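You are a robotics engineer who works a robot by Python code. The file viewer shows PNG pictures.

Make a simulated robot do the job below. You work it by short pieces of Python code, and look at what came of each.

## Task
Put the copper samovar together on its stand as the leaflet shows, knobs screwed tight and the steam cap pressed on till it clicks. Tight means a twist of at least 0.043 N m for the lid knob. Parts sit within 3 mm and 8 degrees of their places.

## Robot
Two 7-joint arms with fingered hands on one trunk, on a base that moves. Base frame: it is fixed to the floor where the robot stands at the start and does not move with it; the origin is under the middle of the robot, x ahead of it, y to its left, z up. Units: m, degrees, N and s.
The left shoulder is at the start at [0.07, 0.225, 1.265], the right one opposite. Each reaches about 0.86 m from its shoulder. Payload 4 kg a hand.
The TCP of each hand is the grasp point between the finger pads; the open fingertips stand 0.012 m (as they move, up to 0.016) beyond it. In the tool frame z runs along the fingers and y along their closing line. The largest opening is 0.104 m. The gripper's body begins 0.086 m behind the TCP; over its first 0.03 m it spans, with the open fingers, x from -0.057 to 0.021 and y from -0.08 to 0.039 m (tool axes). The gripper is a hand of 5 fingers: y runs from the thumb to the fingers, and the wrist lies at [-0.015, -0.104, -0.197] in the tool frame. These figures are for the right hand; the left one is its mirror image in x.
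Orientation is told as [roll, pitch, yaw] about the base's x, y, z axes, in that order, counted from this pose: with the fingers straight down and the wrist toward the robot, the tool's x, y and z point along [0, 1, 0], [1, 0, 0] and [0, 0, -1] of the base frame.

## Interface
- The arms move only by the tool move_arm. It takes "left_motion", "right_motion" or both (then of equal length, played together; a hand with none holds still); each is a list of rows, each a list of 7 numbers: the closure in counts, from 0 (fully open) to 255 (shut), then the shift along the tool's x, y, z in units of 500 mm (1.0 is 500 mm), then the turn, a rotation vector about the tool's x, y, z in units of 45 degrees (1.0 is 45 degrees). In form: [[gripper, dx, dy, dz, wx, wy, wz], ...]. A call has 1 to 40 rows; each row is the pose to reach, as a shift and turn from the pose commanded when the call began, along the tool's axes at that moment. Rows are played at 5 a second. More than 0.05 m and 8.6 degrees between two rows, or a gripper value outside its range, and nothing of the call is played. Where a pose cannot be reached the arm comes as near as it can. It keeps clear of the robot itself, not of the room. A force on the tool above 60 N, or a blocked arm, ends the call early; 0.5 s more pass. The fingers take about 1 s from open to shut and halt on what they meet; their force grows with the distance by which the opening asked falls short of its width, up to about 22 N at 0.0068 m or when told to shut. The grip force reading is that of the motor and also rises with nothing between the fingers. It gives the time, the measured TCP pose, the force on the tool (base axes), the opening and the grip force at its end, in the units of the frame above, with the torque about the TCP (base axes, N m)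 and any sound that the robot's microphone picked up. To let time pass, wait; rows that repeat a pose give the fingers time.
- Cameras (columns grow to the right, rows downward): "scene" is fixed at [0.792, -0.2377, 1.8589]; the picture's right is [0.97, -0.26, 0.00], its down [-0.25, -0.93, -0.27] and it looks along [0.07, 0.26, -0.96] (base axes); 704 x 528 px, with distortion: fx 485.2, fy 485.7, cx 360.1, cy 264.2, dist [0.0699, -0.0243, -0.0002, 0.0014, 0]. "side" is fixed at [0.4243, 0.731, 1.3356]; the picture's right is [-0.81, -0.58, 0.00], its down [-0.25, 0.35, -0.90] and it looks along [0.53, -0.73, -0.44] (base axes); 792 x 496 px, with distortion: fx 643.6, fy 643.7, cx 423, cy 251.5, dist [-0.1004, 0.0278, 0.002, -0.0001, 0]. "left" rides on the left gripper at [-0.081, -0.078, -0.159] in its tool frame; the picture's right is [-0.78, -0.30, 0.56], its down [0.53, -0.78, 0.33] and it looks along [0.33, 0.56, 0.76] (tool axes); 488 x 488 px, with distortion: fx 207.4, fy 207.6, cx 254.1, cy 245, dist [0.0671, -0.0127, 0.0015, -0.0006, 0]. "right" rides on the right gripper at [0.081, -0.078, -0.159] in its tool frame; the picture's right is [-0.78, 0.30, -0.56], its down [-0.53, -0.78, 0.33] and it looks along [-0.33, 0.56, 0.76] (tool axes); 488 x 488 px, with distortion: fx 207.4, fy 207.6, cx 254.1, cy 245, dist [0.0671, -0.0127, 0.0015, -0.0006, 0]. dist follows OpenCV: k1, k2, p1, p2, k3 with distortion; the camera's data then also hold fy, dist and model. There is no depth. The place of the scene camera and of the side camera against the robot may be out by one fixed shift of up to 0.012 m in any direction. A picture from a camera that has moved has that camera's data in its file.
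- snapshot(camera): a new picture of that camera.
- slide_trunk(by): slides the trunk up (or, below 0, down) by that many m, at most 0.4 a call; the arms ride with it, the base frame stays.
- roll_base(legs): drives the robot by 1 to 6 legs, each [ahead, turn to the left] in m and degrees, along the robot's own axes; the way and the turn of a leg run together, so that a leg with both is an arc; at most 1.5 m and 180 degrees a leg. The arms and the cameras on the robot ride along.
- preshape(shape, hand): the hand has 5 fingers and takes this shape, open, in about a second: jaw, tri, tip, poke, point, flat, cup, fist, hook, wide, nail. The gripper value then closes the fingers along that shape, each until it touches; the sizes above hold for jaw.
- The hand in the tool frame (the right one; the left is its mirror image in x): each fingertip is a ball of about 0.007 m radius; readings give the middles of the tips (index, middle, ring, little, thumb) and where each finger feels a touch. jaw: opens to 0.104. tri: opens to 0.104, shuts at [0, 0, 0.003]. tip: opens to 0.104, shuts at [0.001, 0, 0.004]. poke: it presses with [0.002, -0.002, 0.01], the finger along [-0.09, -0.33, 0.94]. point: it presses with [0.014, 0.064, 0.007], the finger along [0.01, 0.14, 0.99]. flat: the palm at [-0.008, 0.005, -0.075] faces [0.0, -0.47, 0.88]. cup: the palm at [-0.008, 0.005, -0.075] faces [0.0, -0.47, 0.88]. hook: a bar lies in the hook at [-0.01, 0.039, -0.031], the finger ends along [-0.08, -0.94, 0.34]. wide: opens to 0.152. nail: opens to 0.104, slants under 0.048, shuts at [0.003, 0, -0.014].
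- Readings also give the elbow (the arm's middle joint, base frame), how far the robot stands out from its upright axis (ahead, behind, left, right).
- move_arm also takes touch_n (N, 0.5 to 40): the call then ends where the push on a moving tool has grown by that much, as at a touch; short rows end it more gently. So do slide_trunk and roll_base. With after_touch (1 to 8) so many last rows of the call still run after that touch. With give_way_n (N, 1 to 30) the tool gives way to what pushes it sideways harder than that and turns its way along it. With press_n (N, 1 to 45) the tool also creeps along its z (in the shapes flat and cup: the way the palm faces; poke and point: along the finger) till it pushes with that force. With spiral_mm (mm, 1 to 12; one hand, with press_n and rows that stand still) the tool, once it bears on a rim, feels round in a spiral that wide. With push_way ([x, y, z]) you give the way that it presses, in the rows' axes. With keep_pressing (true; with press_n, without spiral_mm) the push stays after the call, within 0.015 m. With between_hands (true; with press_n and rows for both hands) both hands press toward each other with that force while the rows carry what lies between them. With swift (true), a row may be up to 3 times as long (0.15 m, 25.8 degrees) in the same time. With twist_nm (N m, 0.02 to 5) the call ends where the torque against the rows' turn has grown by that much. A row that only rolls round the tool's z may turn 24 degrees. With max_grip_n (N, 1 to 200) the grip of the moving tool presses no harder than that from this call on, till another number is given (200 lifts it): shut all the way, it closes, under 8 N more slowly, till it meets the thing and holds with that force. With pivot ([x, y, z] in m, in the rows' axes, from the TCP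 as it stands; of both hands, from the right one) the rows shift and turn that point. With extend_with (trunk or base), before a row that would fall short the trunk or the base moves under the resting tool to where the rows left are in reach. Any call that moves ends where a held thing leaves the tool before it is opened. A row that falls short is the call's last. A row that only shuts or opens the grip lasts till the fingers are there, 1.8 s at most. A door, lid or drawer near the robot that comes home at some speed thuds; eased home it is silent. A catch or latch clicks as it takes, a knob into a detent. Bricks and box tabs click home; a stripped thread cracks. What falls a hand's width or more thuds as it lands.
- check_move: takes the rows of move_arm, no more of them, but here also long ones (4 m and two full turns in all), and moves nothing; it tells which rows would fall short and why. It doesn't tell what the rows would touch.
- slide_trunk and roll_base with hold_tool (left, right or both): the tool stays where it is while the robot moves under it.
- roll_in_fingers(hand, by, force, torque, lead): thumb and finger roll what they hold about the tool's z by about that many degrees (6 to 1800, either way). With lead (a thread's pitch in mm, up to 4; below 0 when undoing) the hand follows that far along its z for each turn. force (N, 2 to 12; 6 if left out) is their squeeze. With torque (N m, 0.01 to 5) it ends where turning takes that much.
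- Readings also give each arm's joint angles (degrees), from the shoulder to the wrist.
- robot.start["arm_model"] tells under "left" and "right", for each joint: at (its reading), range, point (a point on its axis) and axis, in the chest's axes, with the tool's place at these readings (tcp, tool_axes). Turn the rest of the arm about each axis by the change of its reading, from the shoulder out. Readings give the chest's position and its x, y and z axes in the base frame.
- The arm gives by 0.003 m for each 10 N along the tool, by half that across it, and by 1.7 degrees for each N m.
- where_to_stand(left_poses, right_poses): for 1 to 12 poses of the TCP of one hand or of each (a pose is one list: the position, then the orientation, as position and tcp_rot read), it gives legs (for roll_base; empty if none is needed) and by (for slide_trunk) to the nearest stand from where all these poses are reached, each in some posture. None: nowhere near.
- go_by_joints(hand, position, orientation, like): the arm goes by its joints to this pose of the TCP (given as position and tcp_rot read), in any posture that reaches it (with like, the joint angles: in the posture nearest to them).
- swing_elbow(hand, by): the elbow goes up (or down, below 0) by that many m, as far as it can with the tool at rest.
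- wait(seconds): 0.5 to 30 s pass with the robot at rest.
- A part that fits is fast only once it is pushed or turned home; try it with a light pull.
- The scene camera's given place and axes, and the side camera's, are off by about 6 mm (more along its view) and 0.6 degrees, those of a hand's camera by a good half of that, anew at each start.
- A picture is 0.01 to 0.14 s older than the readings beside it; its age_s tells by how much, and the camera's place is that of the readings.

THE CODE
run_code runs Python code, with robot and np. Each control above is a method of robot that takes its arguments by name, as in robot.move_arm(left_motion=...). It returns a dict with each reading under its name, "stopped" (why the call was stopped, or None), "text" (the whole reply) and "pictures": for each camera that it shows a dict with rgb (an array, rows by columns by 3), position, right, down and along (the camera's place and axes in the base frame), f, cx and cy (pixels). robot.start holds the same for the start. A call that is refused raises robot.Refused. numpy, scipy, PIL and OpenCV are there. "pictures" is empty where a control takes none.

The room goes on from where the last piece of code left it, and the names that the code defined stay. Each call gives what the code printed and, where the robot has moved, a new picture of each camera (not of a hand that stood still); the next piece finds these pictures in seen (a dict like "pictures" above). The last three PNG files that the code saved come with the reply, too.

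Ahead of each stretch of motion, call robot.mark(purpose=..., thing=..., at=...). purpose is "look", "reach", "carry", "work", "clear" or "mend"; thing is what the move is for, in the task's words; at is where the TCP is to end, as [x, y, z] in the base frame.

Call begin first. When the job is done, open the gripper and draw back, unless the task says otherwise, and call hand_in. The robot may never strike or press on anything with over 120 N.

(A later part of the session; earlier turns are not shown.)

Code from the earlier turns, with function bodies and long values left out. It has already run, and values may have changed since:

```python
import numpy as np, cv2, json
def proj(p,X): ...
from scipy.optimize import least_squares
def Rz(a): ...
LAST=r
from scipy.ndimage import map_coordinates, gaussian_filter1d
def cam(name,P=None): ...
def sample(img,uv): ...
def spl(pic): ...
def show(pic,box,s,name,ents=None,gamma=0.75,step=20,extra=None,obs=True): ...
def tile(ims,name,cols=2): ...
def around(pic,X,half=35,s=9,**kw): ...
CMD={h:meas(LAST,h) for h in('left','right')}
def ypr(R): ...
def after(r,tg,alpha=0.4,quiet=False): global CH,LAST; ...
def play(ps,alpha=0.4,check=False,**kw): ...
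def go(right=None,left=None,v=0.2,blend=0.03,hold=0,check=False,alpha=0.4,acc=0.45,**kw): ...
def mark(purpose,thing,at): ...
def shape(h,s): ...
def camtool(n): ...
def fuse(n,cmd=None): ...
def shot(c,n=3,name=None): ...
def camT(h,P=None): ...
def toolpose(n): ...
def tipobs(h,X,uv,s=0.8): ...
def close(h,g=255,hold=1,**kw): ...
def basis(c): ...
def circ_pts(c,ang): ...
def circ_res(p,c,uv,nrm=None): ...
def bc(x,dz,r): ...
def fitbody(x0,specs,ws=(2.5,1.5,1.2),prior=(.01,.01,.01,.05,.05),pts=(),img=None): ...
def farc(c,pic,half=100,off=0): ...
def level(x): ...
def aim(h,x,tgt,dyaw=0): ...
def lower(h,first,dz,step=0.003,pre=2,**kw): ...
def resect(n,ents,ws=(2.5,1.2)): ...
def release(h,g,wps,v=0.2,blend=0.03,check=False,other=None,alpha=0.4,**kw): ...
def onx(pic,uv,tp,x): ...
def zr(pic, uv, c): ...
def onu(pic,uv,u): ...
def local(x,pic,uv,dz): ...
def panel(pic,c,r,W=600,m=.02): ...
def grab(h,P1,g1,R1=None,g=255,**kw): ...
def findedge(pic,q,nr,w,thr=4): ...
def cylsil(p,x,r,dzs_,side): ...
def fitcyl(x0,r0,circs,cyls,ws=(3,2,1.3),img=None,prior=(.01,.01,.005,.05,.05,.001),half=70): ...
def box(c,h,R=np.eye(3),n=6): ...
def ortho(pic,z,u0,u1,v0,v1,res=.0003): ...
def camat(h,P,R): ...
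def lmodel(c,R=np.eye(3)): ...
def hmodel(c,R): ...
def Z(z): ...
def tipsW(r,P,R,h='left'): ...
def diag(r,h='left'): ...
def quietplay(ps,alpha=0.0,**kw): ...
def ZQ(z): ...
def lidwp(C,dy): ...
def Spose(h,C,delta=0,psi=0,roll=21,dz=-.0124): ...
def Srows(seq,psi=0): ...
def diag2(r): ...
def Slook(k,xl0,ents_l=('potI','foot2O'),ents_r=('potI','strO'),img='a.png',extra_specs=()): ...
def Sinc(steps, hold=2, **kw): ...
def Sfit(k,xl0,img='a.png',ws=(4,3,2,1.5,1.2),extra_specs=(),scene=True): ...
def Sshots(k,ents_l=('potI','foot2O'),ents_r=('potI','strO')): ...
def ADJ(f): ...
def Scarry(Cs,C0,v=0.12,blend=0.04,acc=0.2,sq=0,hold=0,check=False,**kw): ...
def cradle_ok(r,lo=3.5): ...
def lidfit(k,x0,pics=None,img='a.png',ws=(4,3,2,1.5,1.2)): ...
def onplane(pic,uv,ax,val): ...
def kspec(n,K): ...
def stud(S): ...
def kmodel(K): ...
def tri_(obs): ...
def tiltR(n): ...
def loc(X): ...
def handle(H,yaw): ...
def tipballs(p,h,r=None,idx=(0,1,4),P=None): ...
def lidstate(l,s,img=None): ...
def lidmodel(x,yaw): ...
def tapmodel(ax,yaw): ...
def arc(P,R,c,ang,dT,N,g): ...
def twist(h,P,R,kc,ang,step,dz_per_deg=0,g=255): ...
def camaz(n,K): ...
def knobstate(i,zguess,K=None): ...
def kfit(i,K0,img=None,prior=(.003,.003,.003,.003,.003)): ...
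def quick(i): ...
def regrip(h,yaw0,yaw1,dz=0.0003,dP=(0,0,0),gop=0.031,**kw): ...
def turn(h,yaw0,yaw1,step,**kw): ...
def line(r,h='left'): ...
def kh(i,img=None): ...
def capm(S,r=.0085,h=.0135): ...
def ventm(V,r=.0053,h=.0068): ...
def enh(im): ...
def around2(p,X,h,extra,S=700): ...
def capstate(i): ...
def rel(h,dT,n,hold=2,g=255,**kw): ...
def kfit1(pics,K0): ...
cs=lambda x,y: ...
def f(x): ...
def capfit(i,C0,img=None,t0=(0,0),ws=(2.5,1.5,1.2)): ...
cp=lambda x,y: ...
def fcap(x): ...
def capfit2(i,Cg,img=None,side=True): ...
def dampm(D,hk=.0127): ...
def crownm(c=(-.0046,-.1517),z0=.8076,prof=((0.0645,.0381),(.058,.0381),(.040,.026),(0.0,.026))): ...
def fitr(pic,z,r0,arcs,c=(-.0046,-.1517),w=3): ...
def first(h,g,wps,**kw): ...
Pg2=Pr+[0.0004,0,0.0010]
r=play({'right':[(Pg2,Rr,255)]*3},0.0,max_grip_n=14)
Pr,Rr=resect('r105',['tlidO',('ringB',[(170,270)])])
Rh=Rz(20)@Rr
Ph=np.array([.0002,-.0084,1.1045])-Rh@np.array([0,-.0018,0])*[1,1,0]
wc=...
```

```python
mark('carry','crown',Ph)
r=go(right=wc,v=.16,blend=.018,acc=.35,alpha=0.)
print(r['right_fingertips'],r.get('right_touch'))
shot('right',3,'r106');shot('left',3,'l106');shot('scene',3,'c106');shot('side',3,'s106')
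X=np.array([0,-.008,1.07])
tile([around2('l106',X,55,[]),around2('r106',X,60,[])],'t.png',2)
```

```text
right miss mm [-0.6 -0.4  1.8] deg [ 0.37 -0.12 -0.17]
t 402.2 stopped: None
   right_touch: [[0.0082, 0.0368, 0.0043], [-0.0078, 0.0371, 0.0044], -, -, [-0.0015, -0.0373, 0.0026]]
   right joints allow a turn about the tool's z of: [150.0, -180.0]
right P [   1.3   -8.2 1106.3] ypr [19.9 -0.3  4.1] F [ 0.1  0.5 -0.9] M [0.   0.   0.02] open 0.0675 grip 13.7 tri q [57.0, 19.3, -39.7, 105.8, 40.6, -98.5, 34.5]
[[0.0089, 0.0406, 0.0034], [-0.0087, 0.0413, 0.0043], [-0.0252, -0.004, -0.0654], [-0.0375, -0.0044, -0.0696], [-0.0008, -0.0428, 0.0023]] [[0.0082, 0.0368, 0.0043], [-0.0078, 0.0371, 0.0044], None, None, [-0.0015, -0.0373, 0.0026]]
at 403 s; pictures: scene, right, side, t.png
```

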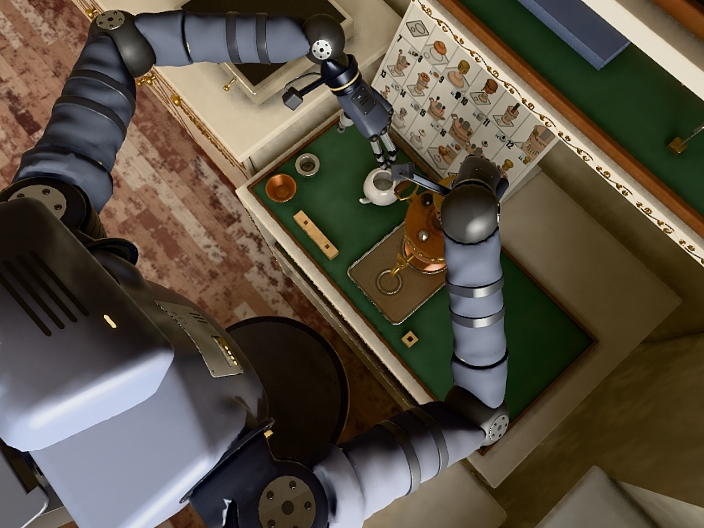

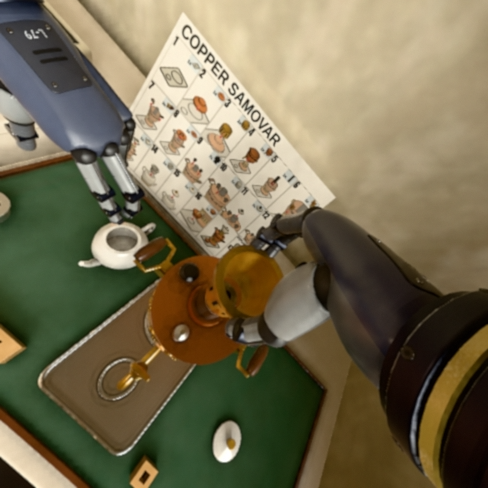

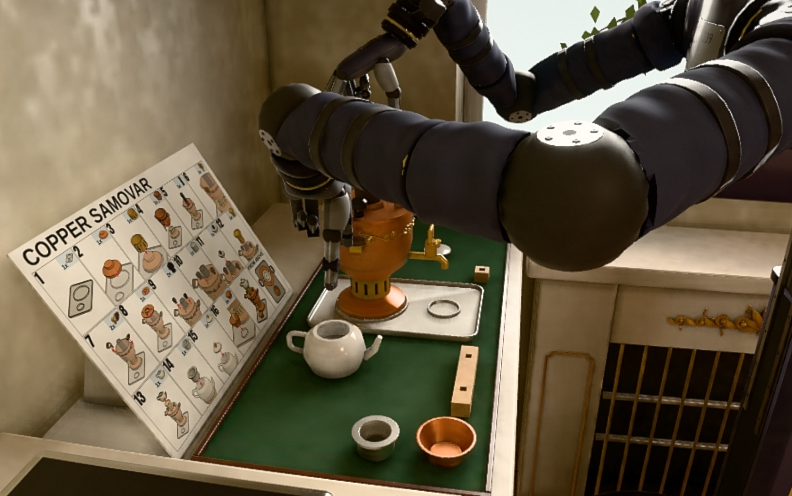

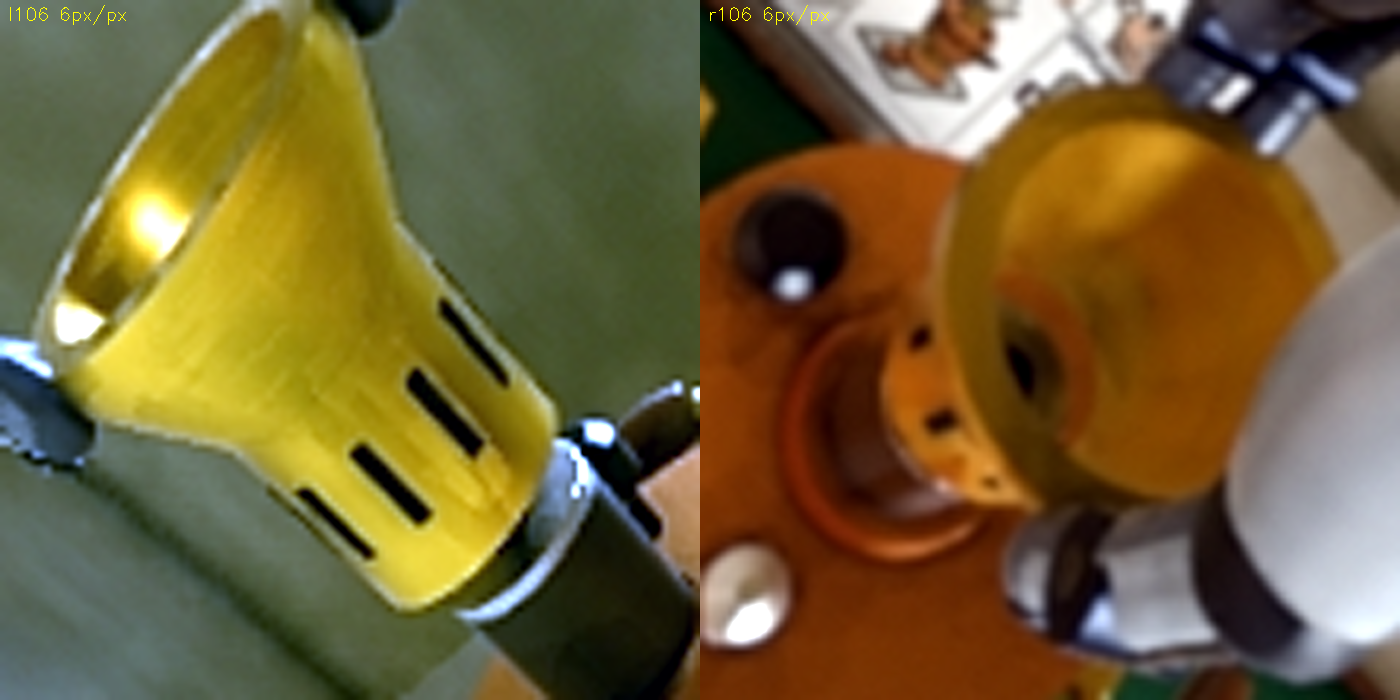

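```python
Pr,Rr=resect('r106',['potI','tlidO',('ringS',[(90,270)]),('lid3O',[(60,230)])])
Pl,Rl=resect('l106',['potI','strO','strI','ringS',('lid3O',[(60,200)])])
X=np.array([.001,-.008,1.106]);al=camaz('l106',X);ar=camaz('r106',X);print(al,ar)
sp=[(0,.0381,'r106',[(-25,0),(50,170)]),(0,.030,'r106',[(-25,190)]),(-.0645,.0252,'r106',[(ar-35,ar+45)]),
    (0,.0381,'l106',[(al+110,al+250)]),(-.0645,.0252,'l106',[(al-80,al+80)]),(0,.030,'l106',[(al-60,al+60)])]
xc=fitbody(X,sp,img='t.png',ws=(3,2,1.2))
print('bottom',(bc(xc,-.0645,0)[:3]*1e3).round(1))
xd2=fitbody([.0002,-.0084,1.0311],[(0,.0202,'l106',[(al-70,al+100)])],prior=(.003,.003,.0005,.002,.002))
```

```text
r106 tool [   1.6   -8.2 1105.6] [19.85 -0.39  4.06] corr [-0.1 -0.5 -0.5]
l106 tool [-15.  207.3 997.9] [-79.98   0.43  -0.46] corr [-0.7  0.3 -0.2]
111.16928308402969 158.87481233479642
pos [   4.3   -8.7 1103.5] tilt deg [ 0.2 -0.9] sd [0.2 0.2 0.1] [0.3 0.2] res [('r106', 19, 0.16), ('r106', 25, 0.3), ('r106', 10, 0.37), ('l106', 19, 0.19), ('l106', 22, 0.82), ('l106', 14, 0.25)]
bottom [   4.1   -7.8 1039. ]
pos [   0.4   -8.8 1031.1] tilt deg [0. 0.] sd [0.6 1.2 0.6] [0.1 0.1] res [('l106', 23, 0.12)]
at 403 s; pictures: t.png
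```

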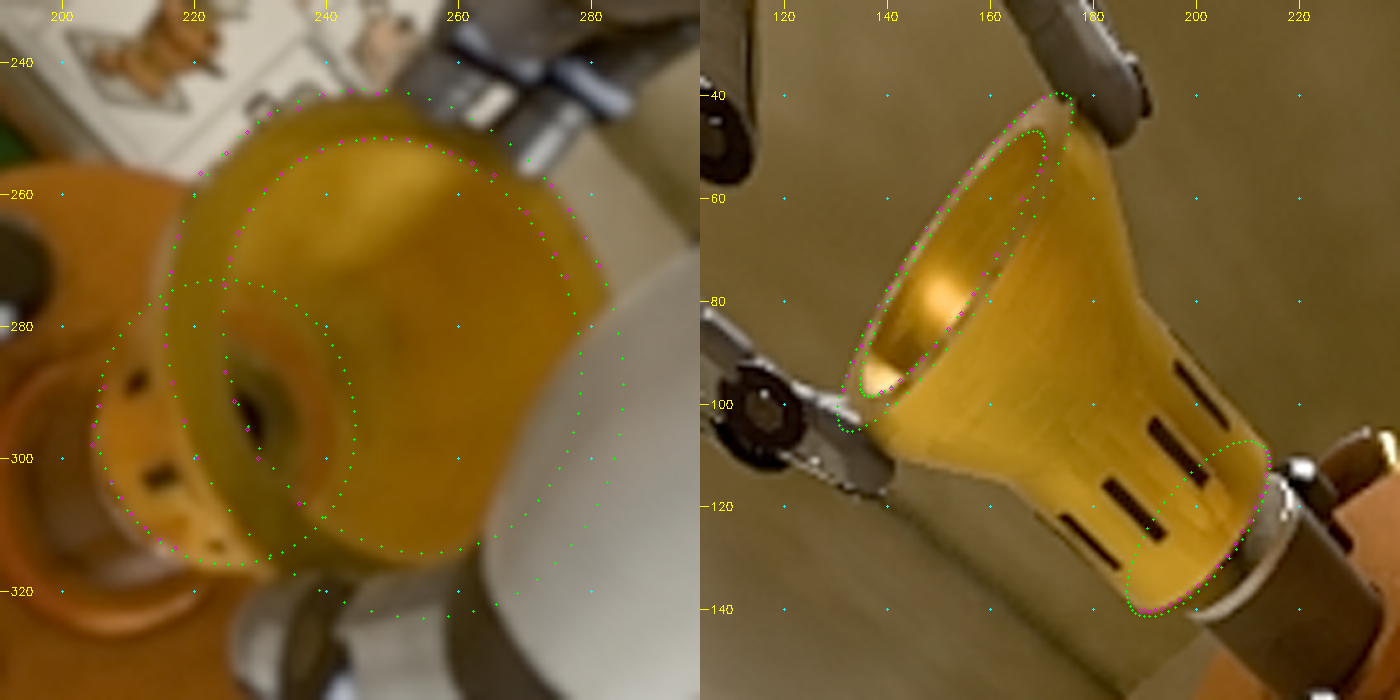

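```python
def frame_of(x):
    n=np.array([x[3],x[4],1.]);n/=np.linalg.norm(n);e1=np.array([1.,0,0])-n[0]*n;e1/=np.linalg.norm(e1);return e1,np.cross(n,e1),n
def gen(C,x,p0,p1,side,ts):
    e1,e2,n=frame_of(x);d=C['position']-x[:3];a,b,h=d@e1,d@e2,d@n
    k=(p1[1]-p0[1])/(p1[0]-p0[0]);th=np.arctan2(b,a)+side*np.arccos(np.clip((p0[1]+k*(h-p0[0]))/np.hypot(a,b),-1,1))
    z=p0[0]+ts*(p1[0]-p0[0]);r=p0[1]+ts*(p1[1]-p0[1])
    return x[:3]+z[:,None]*n+r[:,None]*(np.cos(th)*e1+np.sin(th)*e2)
def ledges(pic,q,w=2.,thr=4):
    img=spl(pic);t=np.gradient(q,axis=0);t/=np.linalg.norm(t,axis=1)[:,None];nr=np.c_[t[:,1],-t[:,0]]
    s=np.arange(-w-3,w+3.01,.125);prof=sum(sample(img,q[:,None]+s[None,:,None]*nr[:,None]+k*t[:,None]) for k in(-.7,0,.7))/3;out=[]
    for i in range(len(q)):
        g=np.linalg.norm(gaussian_filter1d(prof[i],2.5,axis=0,order=1),axis=1)*8
        ks=[k for k in range(1,len(s)-1) if abs(s[k])<=w and g[k]>g[k-1] and g[k]>=g[k+1] and g[k]>thr]
        if not ks: continue
        k=max(ks,key=lambda k:g[k]*np.exp(-.5*(s[k]/(.7*w))**2));d=.5*(g[k-1]-g[k+1])/(g[k-1]-2*g[k]+g[k+1]);out.append(q[i]+(s[k]+.125*d)*nr[i])
    return np.array(out).reshape(-1,2)
def polyres(q,e):
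    d=np.linalg.norm(e[:,None]-q[None],axis=2);i=np.clip(d.argmin(1),0,len(q)-2);t=q[i+1]-q[i];t/=np.linalg.norm(t,axis=1)[:,None]
    return (e-q[i])[:,0]*t[:,1]-(e-q[i])[:,1]*t[:,0]
def silfit(p0,sig,items,ws=(3,2,1.2),img=None,half=None):
    """p0,sig: dicts of parameters; items: (pic, fn(p,C)->3D polyline)"""
    keys=list(sig);p=dict(p0);Cs={i[0]:cam(i[0]) for i in items};v0=np.array([p0[k] for k in keys]);sg=np.array([sig[k] for k in keys]);v=v0.copy()
    def P(v): d=dict(p0);d.update(zip(keys,v));return d
    for w in ws:
        E=[ledges(i[0],proj(Cs[i[0]],i[1](P(v),Cs[i[0]])),w) for i in items]
        def f(v):
            d=P(v);return np.concatenate([polyres(proj(Cs[i[0]],i[1](d,Cs[i[0]])),e) for i,e in zip(items,E) if len(e)]+[.5*(v-v0)/sg])
        s=least_squares(f,v,loss='soft_l1',f_scale=.3,x_scale=np.minimum(sg,.02));v=s.x
    sd=np.sqrt(np.diag(np.linalg.inv(s.jac.T@s.jac)))*.6;d=P(v)
    print({k:('%.1f+-%.1f'%((np.degrees(a),np.degrees(b)) if k[0]=='t' else (a*1e3,b*1e3))) for k,a,b in zip(keys,v,sd)})
    print([(i[0],len(e),round(float(np.median(polyres(proj(Cs[i[0]],i[1](d,Cs[i[0]])),e))),2)) for i,e in zip(items,E) if len(e)])
    if img:
        ims=[]
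        for pic in Cs:
            cs=[i[1](d,Cs[pic]) for i in items if i[0]==pic];q=proj(Cs[pic],np.concatenate(cs));m=(q.min(0)+q.max(0))/2;hf=half or int(max((q.max(0)-q.min(0)).max()/2*1.25,25));sc=700/(2*hf)
            box=(int(m[0])-hf,int(m[1])-hf,int(m[0])+hf,int(m[1])+hf);im=show(pic,box,sc,None,ents=[],extra=cs,step=20)
            for i,e in zip(items,E):
                if i[0]==pic:
                    for u,vv in e: cv2.circle(im,(int(round((u-max(box[0],0)+.5)*sc-.5)),int(round((vv-max(box[1],0)+.5)*sc-.5))),2,(255,0,255),1)
            ims.append(im)
        tile(ims,img,2)
    return d
def XX(p,s=''): return np.array([p['u'+s],p['v'+s],p['z'+s],p.get('tu'+s,0),p.get('tv'+s,0)])
def val(p,a): return p[a] if isinstance(a,str) else a
def SEG(pic,a,b,side,t0=.1,t1=.9,N=12,s=''): return (pic,lambda p,C:gen(C,XX(p,s),(val(p,a[0]),val(p,a[1])),(val(p,b[0]),val(p,b[1])),side,np.linspace(t0,t1,N)))
def CIR(pic,z,r,a0,a1,s='',st=7.): return (pic,lambda p,C:circ_pts(bc(XX(p,s),val(p,z),val(p,r)),np.radians(np.linspace(a0,a1,max(int(abs(a1-a0)/st),3)))))
# crown profile from views on the mat
p0=dict(u=-.0046,v=-.1517,z=.8721,R=.0381,Ri=.030,zb=-.005,zn=-.0255,rn=.024,rb=.0252,H=-.0645)
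items=[]
for n in ('r5','r16'):
    a=camaz(n,XX(p0))
    items+=[CIR(n,0,'R',a+110,a+250),CIR(n,'H','rb',a-70,a+70),CIR(n,0,'Ri',a-180,a+175)]
    for sd in(1,-1): items+=[SEG(n,('zn','rn'),('H','rb'),sd,.25,.9)]+([SEG(n,('zb','R'),('zn','rn'),sd,.15,.8)] if n=='r16' else [])
for n in ('r8','r12','r7'): items+=[CIR(n,0,'R',0,355),CIR(n,0,'Ri',0,355)]
pc=silfit(p0,dict(u=.002,v=.002,z=.002,R=.002,Ri=.002,zb=.003,zn=.003,rn=.002,rb=.002,H=.002),items,img='t.png')
```

```text
{'u': '-4.5+-0.0', 'v': '-151.7+-0.0', 'z': '871.9+-0.1', 'R': '38.1+-0.1', 'Ri': '30.2+-0.0', 'zb': '-6.8+-0.7', 'zn': '-27.6+-0.9', 'rn': '24.2+-0.4', 'rb': '25.4+-0.3', 'H': '-63.5+-0.4'}
[('r5', 20, 0.14), ('r5', 20, -0.06), ('r5', 40, -0.05), ('r5', 12, -0.0), ('r5', 9, -0.08), ('r16', 20, -0.16), ('r16', 19, 0.0), ('r16', 39, 0.21), ('r16', 12, 0.44), ('r16', 12, 0.1), ('r16', 12, 0.28), ('r16', 12, 0.09), ('r8', 41, -0.03), ('r8', 50, 0.12), ('r12', 50, -0.01), ('r12', 48, -0.1), ('r7', 37, 0.02), ('r7', 39, 0.05)]
at 403 s; pictures: none, as the robot has not moved
```

```python
p0=dict(pc);p0.update(u=.002,v=-.0082,z=1.1055,tu=0.,tv=0.,up=.0,vp=-.008,zp=1.0311,rp=.0195,rd=.0202,rc=.0255,zc=-.0356)
it=[CIR('r106',0,'R',-25,0),CIR('r106',0,'R',50,120),CIR('r106',0,'Ri',-25,180),CIR('r106','H','rb',ar-35,ar+45),
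    CIR('l106',0,'R',al+115,al+245),CIR('l106','H','rb',al-75,al+75),CIR('l106',0,'Ri',al-60,al+60),CIR('l106',0,'Ri',al+115,al+245)]
for sd in (1,-1):
    it+=[SEG('l106',('zn','rn'),('H','rb'),sd,.1,.9),SEG('l106',('zb','R'),('zn','rn'),sd,.15,.85),SEG('l106',(-.004,'rp'),(-.034,'rp'),sd,.1,.8,s='p')]
it+=[CIR('l106',0,'rd',al-60,al+100,s='p')]
it+=[CIR('l103',0,'rd',al-180,al+175,s='p'),CIR('c103',0,'rd',0,355,s='p')]
ph=silfit(p0,dict(u=.004,v=.004,z=.004,tu=.05,tv=.05,rb=.0004,rn=.0004,zn=.001,zb=.001,H=.0005,up=.002,vp=.002,zp=.001,rp=.001,rd=.001),it,img='t.png')
print((bc(XX(ph),ph['H'],0)[:3]*1e3).round(1))
```

```text
{'u': '3.7+-0.1', 'v': '-8.9+-0.2', 'z': '1103.4+-0.1', 'tu': '0.5+-0.2', 'tv': '-0.9+-0.2', 'rb': '24.7+-0.3', 'rn': '24.1+-0.3', 'zn': '-27.5+-0.7', 'zb': '-6.5+-0.6', 'H': '-63.8+-0.3', 'up': '0.1+-0.2', 'vp': '-8.5+-0.2', 'zp': '1031.2+-0.2', 'rp': '19.7+-0.2', 'rd': '20.2+-0.1'}
[('r106', 3, -0.68), ('r106', 10, 0.04), ('r106', 25, -0.26), ('r106', 10, 0.18), ('l106', 18, 0.08), ('l106', 21, -0.0), ('l106', 17, -0.14), ('l106', 18, 0.02), ('l106', 12, 0.04), ('l106', 12, 0.15), ('l106', 12, 0.2), ('l106', 12, 0.27), ('l106', 12, 0.2), ('l106', 12, 0.15), ('l106', 22, 0.07), ('l103', 48, 0.07), ('c103', 50, -0.11)]
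[   3.2   -7.9 1039.7]
at 403 s; pictures: t.png
```

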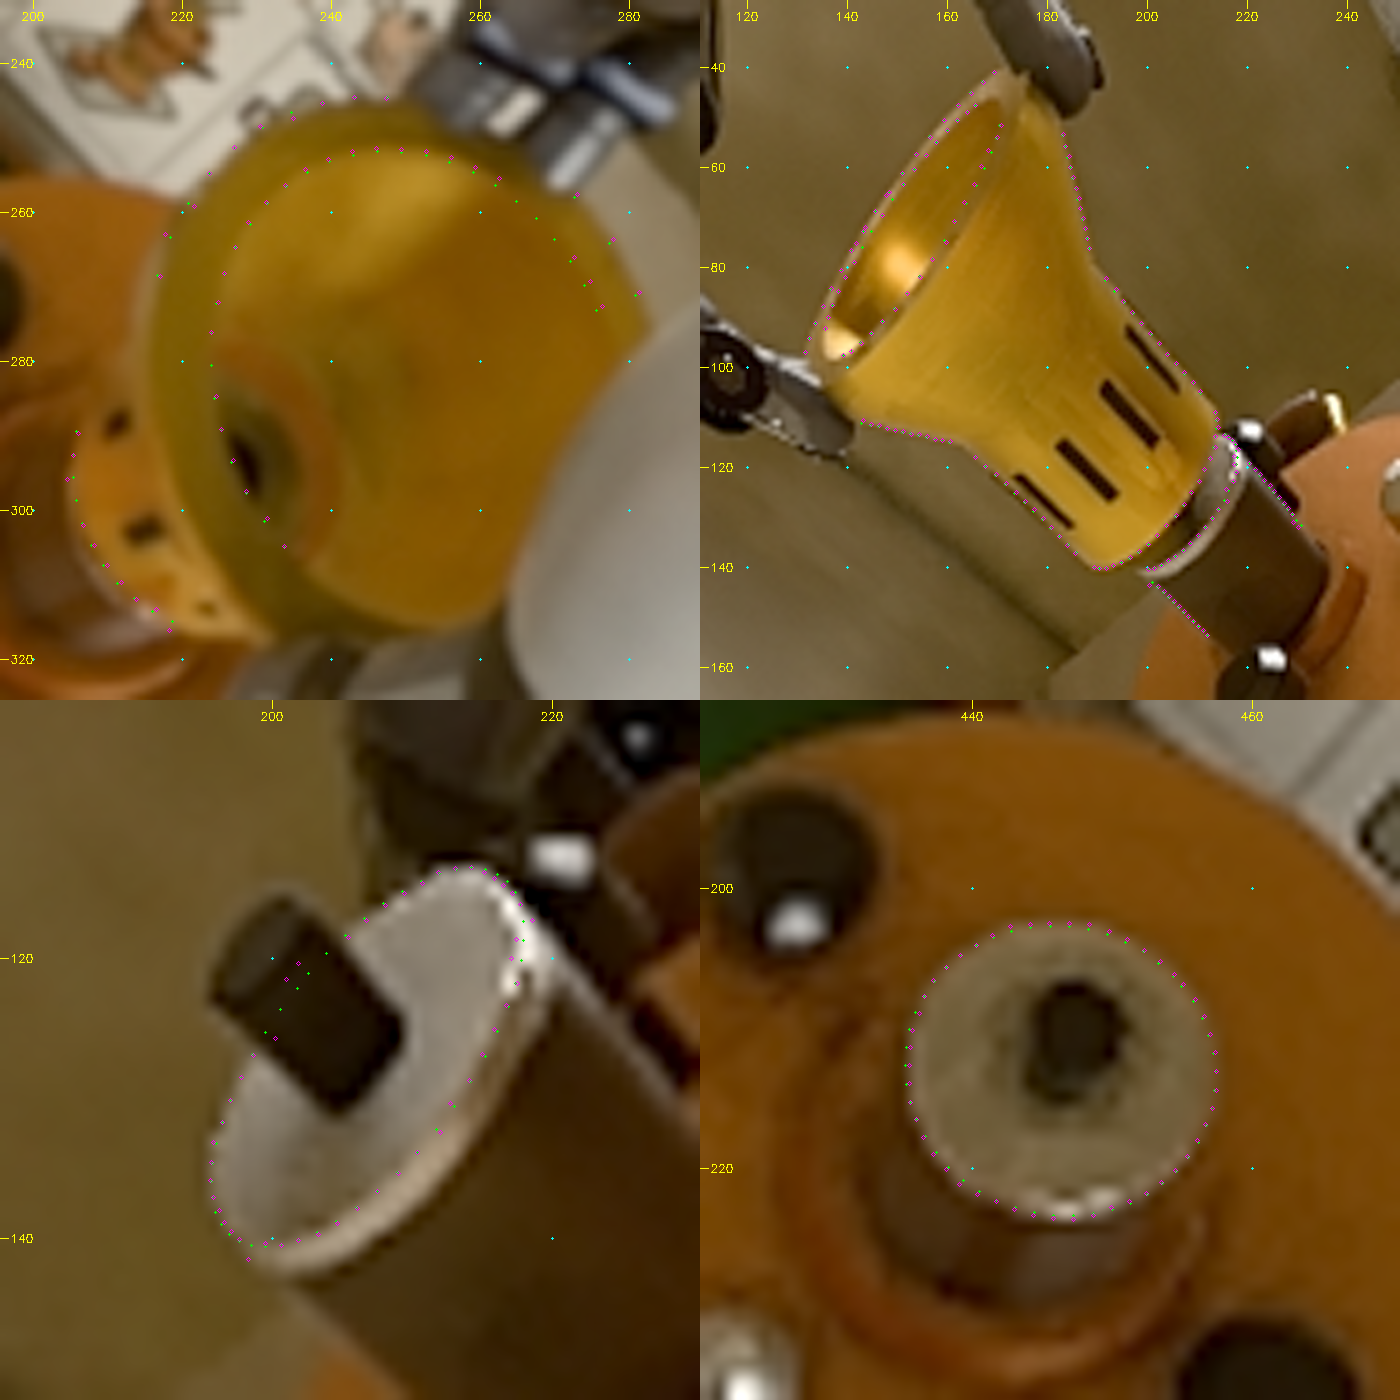

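```python
p1=dict(u=-.0003,v=-.008,z=.9955,r=.0255,ul=-.0006,vl=-.0079,zl=.987,rl=.0701)
for pics in (['r106'],['c103'],['r106','l106','c103']):
    it=[]
    for n in pics:
        a=camaz(n,XX(p1))
        it+=[CIR(n,0,'rl',*( (60,230) if n=='r106' else (60,200) if n=='l106' else (-60,120)),s='l')]
    silfit(p1,dict(ul=.003,vl=.003,zl=.0003,rl=.0003),it)
ims=[around2('r106',np.array([0,-.008,1.01]),36,[np.r_[.0001,-.0085,.9955,.0255],np.r_[.0001,-.0085,.9955,.0197],np.r_[.0001,-.0085,1.0311,.0202]]),
     around2('l106',np.array([0,-.008,1.098]),48,tipballs('l106','right',P=(Pr,Rr)))]
tile(ims,'t.png',2)
```

```text
{'ul': '-0.2+-0.5', 'vl': '-8.4+-0.4', 'zl': '987.0+-0.4', 'rl': '70.4+-0.4'}
[('r106', 24, -0.05)]
{'ul': '-0.6+-0.5', 'vl': '-8.2+-0.4', 'zl': '987.0+-0.4', 'rl': '70.1+-0.3'}
[('c103', 25, 0.02)]
{'ul': '-0.5+-0.2', 'vl': '-8.2+-0.2', 'zl': '986.9+-0.3', 'rl': '70.2+-0.2'}
[('r106', 24, -0.15), ('l106', 19, 0.02), ('c103', 25, 0.05)]
at 403 s; pictures: t.png
```

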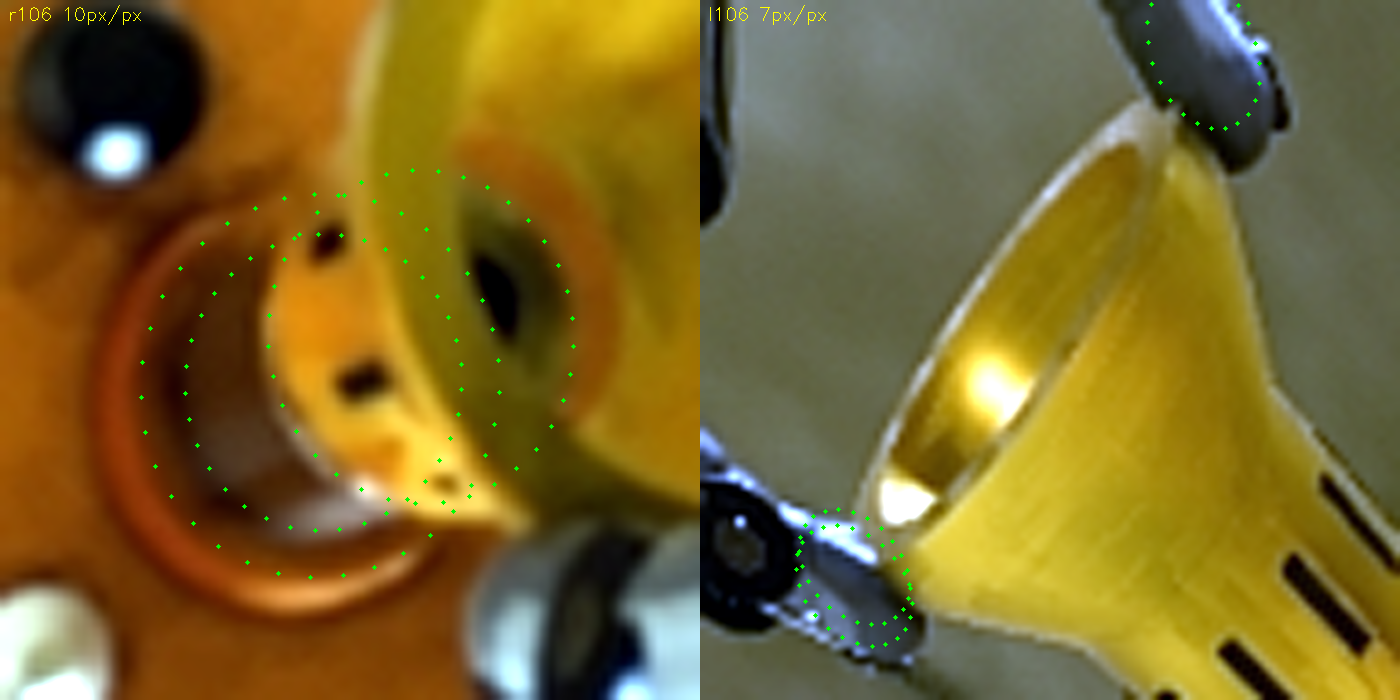

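```python
CMD['right']=(Pr,Rr)
xb=XX(ph);xb[:3]=bc(xb,ph['H'],0)[:3];xb[3:]*=0.7
P1,R1=aim('right',xb,(0.0,-.0084,1.0345))
print(P1*1e3,ypr(R1))
mark('carry','crown',P1-[0,0,.04])
r=lower('right',(P1+[0,0,.002],R1),.002,pre=2,alpha=0.,touch_n=2.5)
shot('right',3,'r107');shot('left',3,'l107')
Pr,Rr=resect('r107',['potI','tlidO',('ringS',[(90,270)]),('lid3O',[(60,230)])])
Pl,Rl=resect('l107',['potI','strO','strI','ringS',('lid3O',[(60,200)])])
def crownfit(R_,L_,p0,img='t.png'):
    it=[CIR(R_,0,'R',-25,0),CIR(R_,0,'R',50,120),CIR(R_,0,'Ri',-25,180),CIR(R_,'H','rb',ar-35,ar+45),
    CIR(L_,0,'R',al+115,al+245),CIR(L_,'H','rb',al-75,al+75),CIR(L_,0,'Ri',al-60,al+60),CIR(L_,0,'Ri',al+115,al+245)]
    for sd in (1,-1): it+=[SEG(L_,('zn','rn'),('H','rb'),sd,.1,.9),SEG(L_,('zb','R'),('zn','rn'),sd,.15,.85),SEG(L_,(-.012,'rp'),(-.034,'rp'),sd,.1,.8,s='p')]
    p=silfit(p0,dict(u=.004,v=.004,z=.004,tu=.05,tv=.05,rb=.0003,rn=.0003,up=.0005,vp=.0005,rp=.001),it,img=img)
    print('bottom',(bc(XX(p),p['H'],0)[:3]*1e3).round(1));return p
p0=dict(ph);p0.update(u=0,v=-.0084,z=1.0983,tu=0,tv=0)
ph2=crownfit('r107','l107',p0)
```

```text
[  -2.0078   -7.9347 1100.3628] [19.8568 -0.466   3.335 ]
right miss mm [ 1.6 -0.3  0.9] deg [-0.1   0.46  0.04]
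t 403.7 stopped: None
   right_touch: [[0.007, 0.0363, 0.0045], [-0.008, 0.0372, 0.0036], -, -, [-0.0011, -0.0368, 0.0022]]
   right joints allow a turn about the tool's z of: [150.0, -180.0]
right P [  -0.4   -8.3 1101.3] ypr [19.9  0.   3.4] F [-1.5 -0.4 -0.1] M [0. 0. 0.] open 0.0681 grip 14.1 tri q [56.6, 19.4, -40.3, 106.3, 40.0, -98.7, 34.7]
r107 tool [  -0.8   -8.3 1100.8] [19.87 -0.05  3.43] corr [-0.2 -0.3 -0. ]
l107 tool [-15.  207.2 997.8] [-79.97   0.44  -0.47] corr [-0.6  0.4 -0.1]
{'u': '1.0+-0.1', 'v': '-8.7+-0.2', 'z': '1098.5+-0.1', 'tu': '0.5+-0.2', 'tv': '-0.3+-0.2', 'rb': '24.8+-0.2', 'rn': '24.1+-0.2', 'up': '0.0+-0.3', 'vp': '-8.5+-0.6', 'rp': '19.7+-0.2'}
[('r107', 3, -0.78), ('r107', 9, -0.28), ('r107', 25, -0.12), ('r107', 11, -0.01), ('l107', 18, 0.14), ('l107', 21, 0.01), ('l107', 17, -0.14), ('l107', 18, -0.03), ('l107', 12, 0.11), ('l107', 12, 0.14), ('l107', 12, 0.12), ('l107', 12, 0.19), ('l107', 12, 0.15), ('l107', 12, 0.0)]
bottom [   0.4   -8.4 1034.7]
at 404 s; pictures: scene, right, side, t.png
```

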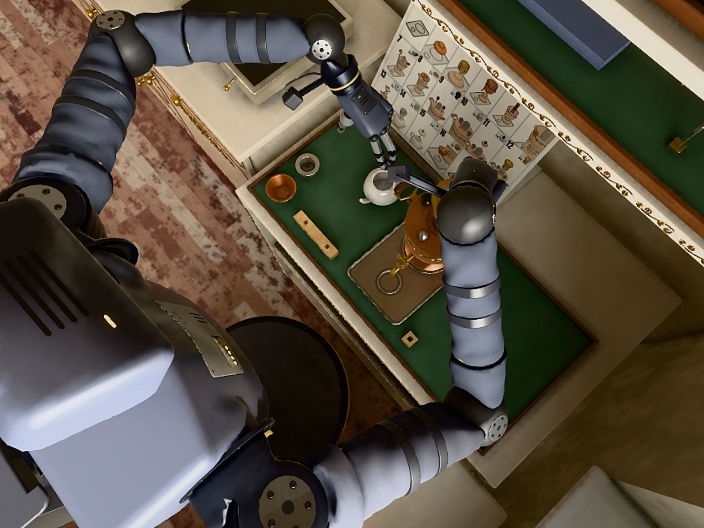

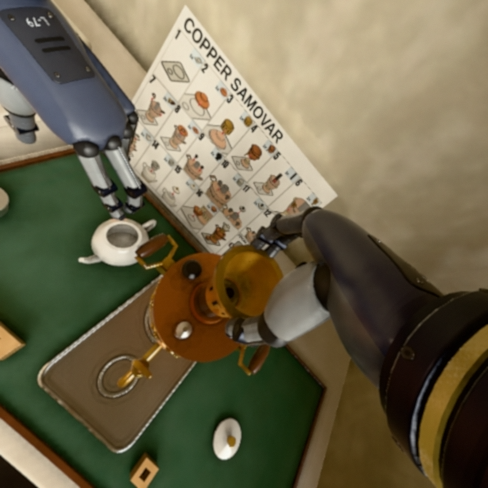

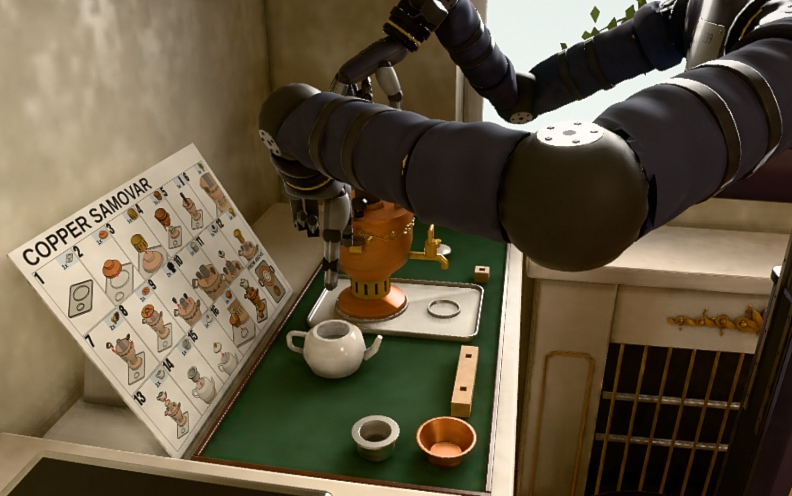

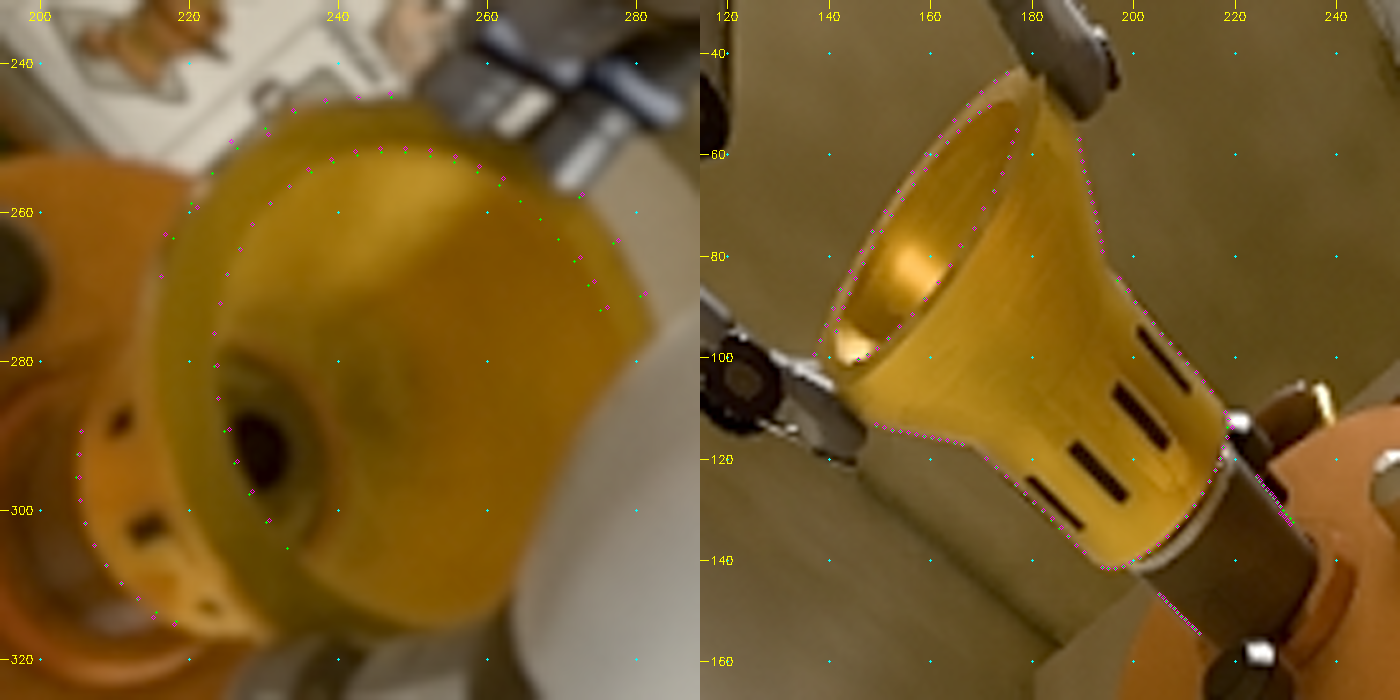

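```python
CMD['right']=(Pr,Rr)
r=lower('right',(Pr+[-.0003,0,-.002],Rr),.046,step=.0035,pre=1,touch_n=2.5)
shot('right',3,'r108');shot('left',3,'l108')
Pr,Rr=resect('r108',['potI','tlidO',('ringS',[(90,270)]),('lid3O',[(60,230)])])
Pl,Rl=resect('l108',['potI','strO','strI','ringS',('lid3O',[(60,200)])])
X=Pr-[0,0,.035]
tile([around2('l108',X,55,[]),around2('r108',X,60,[])],'t.png',2)
```

```text
right miss mm [ 1.  -1.2 43.5] deg [ 0.18  0.01 -0.07]
t 407.2 stopped: stopped in row 4 (right hand): the force on the tool changed by as much as was asked; the commanded pose now lies on the row's line, as far along as the tool got
   right_touch: [[0.0079, 0.0362, 0.0039], [-0.0085, 0.0364, 0.0037], -, -, [-0.0013, -0.037, 0.0033]]
   right joints allow a turn about the tool's z of: [150.0, -180.0]
   stopped in row 4 (right hand): the force on the tool changed by as much as was asked; the commanded pose now lies on the row's line, as far along as the tool got
right P [  -0.1   -9.4 1096.3] ypr [19.8 -0.1  3.6] F [ 0.3 -0.4 -1.1] M [-0.04  0.02  0.  ] open 0.0663 grip 14.3 tri q [56.0, 19.6, -40.4, 106.4, 39.7, -98.2, 34.6]
r108 tool [  -0.8   -9.5 1096.5] [19.86 -0.15  3.54] corr [ 0.3 -0.9  0. ]
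l108 tool [-15.3 206.9 998.5] [-79.97   0.46  -0.45] corr [-0.6  0.1  0.5]
at 407 s; pictures: scene, right, side, t.png
```

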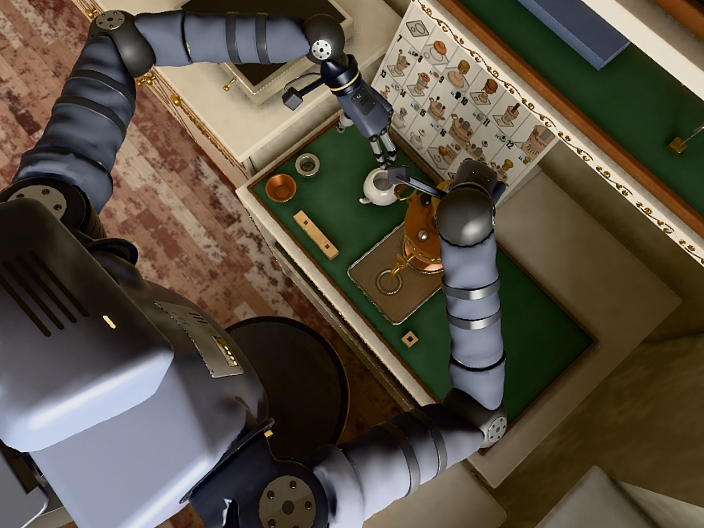

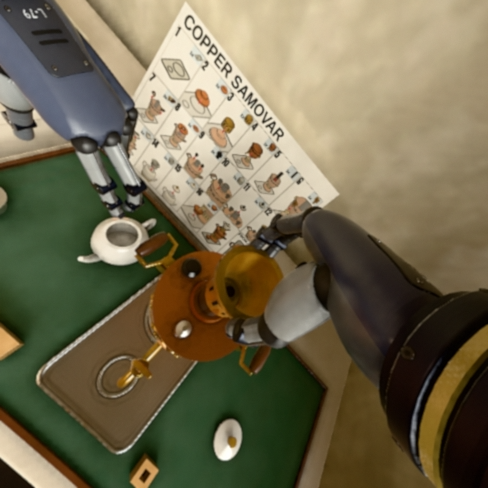

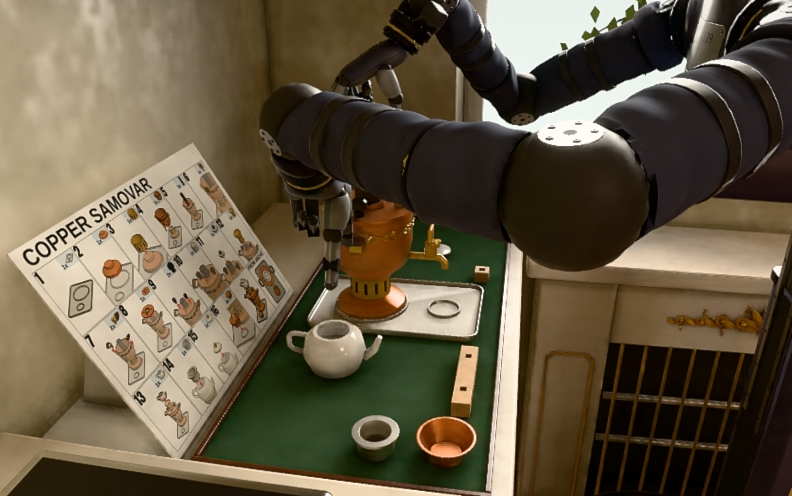

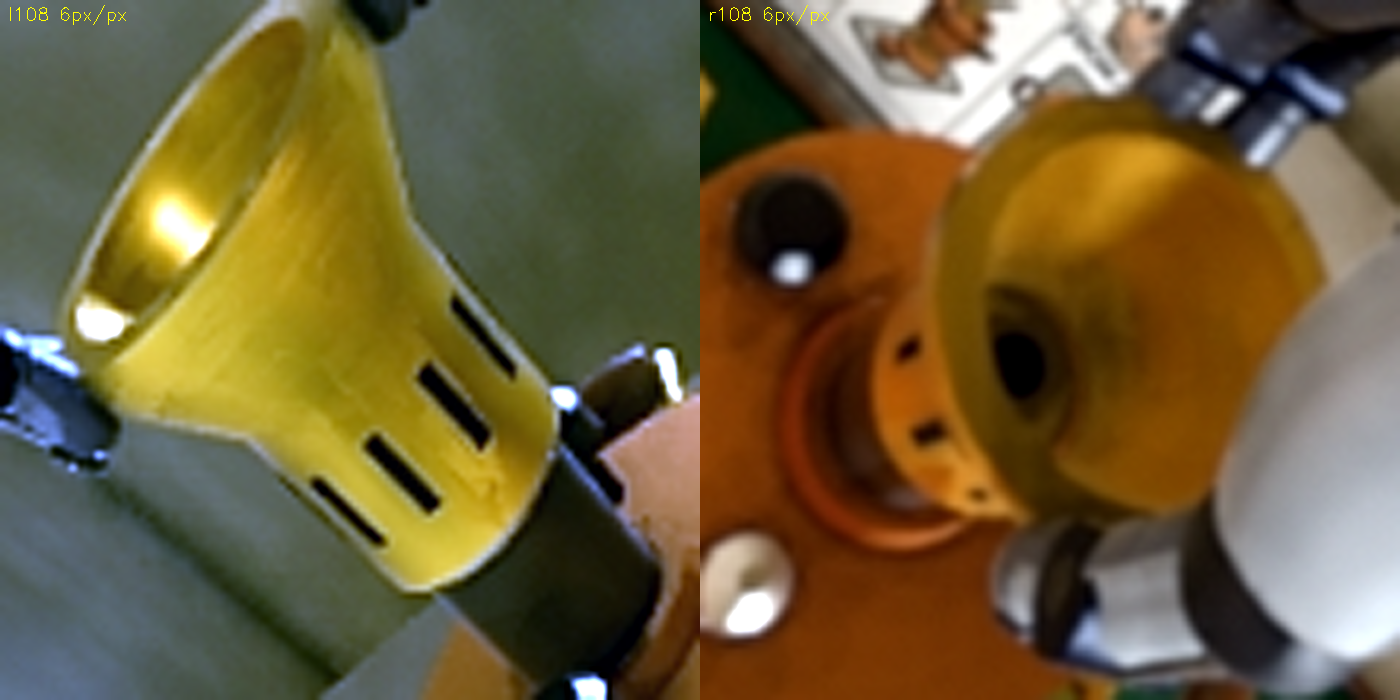

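```python
p0=dict(ph2);p0.update(u=.001,v=-.0095,z=1.094)
ph3=crownfit('r108','l108',p0)
ims=[around2(n,np.array([0,-.008,1.033]),22,[np.r_[.0001,-.0085,1.0311,.0202],np.r_[.0001,-.0085,1.046,.0055]]) for n in('r107','r108')]
ims+=[around2(n,np.array([0,-.008,1.033]),22,[]) for n in('r107','r108')]
tile(ims,'t2.png',2)
```

```text
{'u': '1.1+-0.2', 'v': '-10.5+-0.2', 'z': '1094.9+-0.1', 'tu': '0.8+-0.2', 'tv': '-0.7+-0.2', 'rb': '25.0+-0.2', 'rn': '24.1+-0.2', 'up': '-0.0+-0.3', 'vp': '-8.5+-0.6', 'rp': '19.7+-0.2'}
[('r108', 3, -0.58), ('r108', 10, 0.23), ('r108', 26, -0.38), ('r108', 11, -0.02), ('l108', 18, 0.1), ('l108', 21, -0.38), ('l108', 16, -0.09), ('l108', 18, -0.06), ('l108', 12, 0.02), ('l108', 12, 0.1), ('l108', 12, 0.14), ('l108', 12, 0.17), ('l108', 12, 0.24), ('l108', 12, 0.02)]
bottom [   0.3   -9.7 1031.2]
at 407 s; pictures: t.png, t2.png
```

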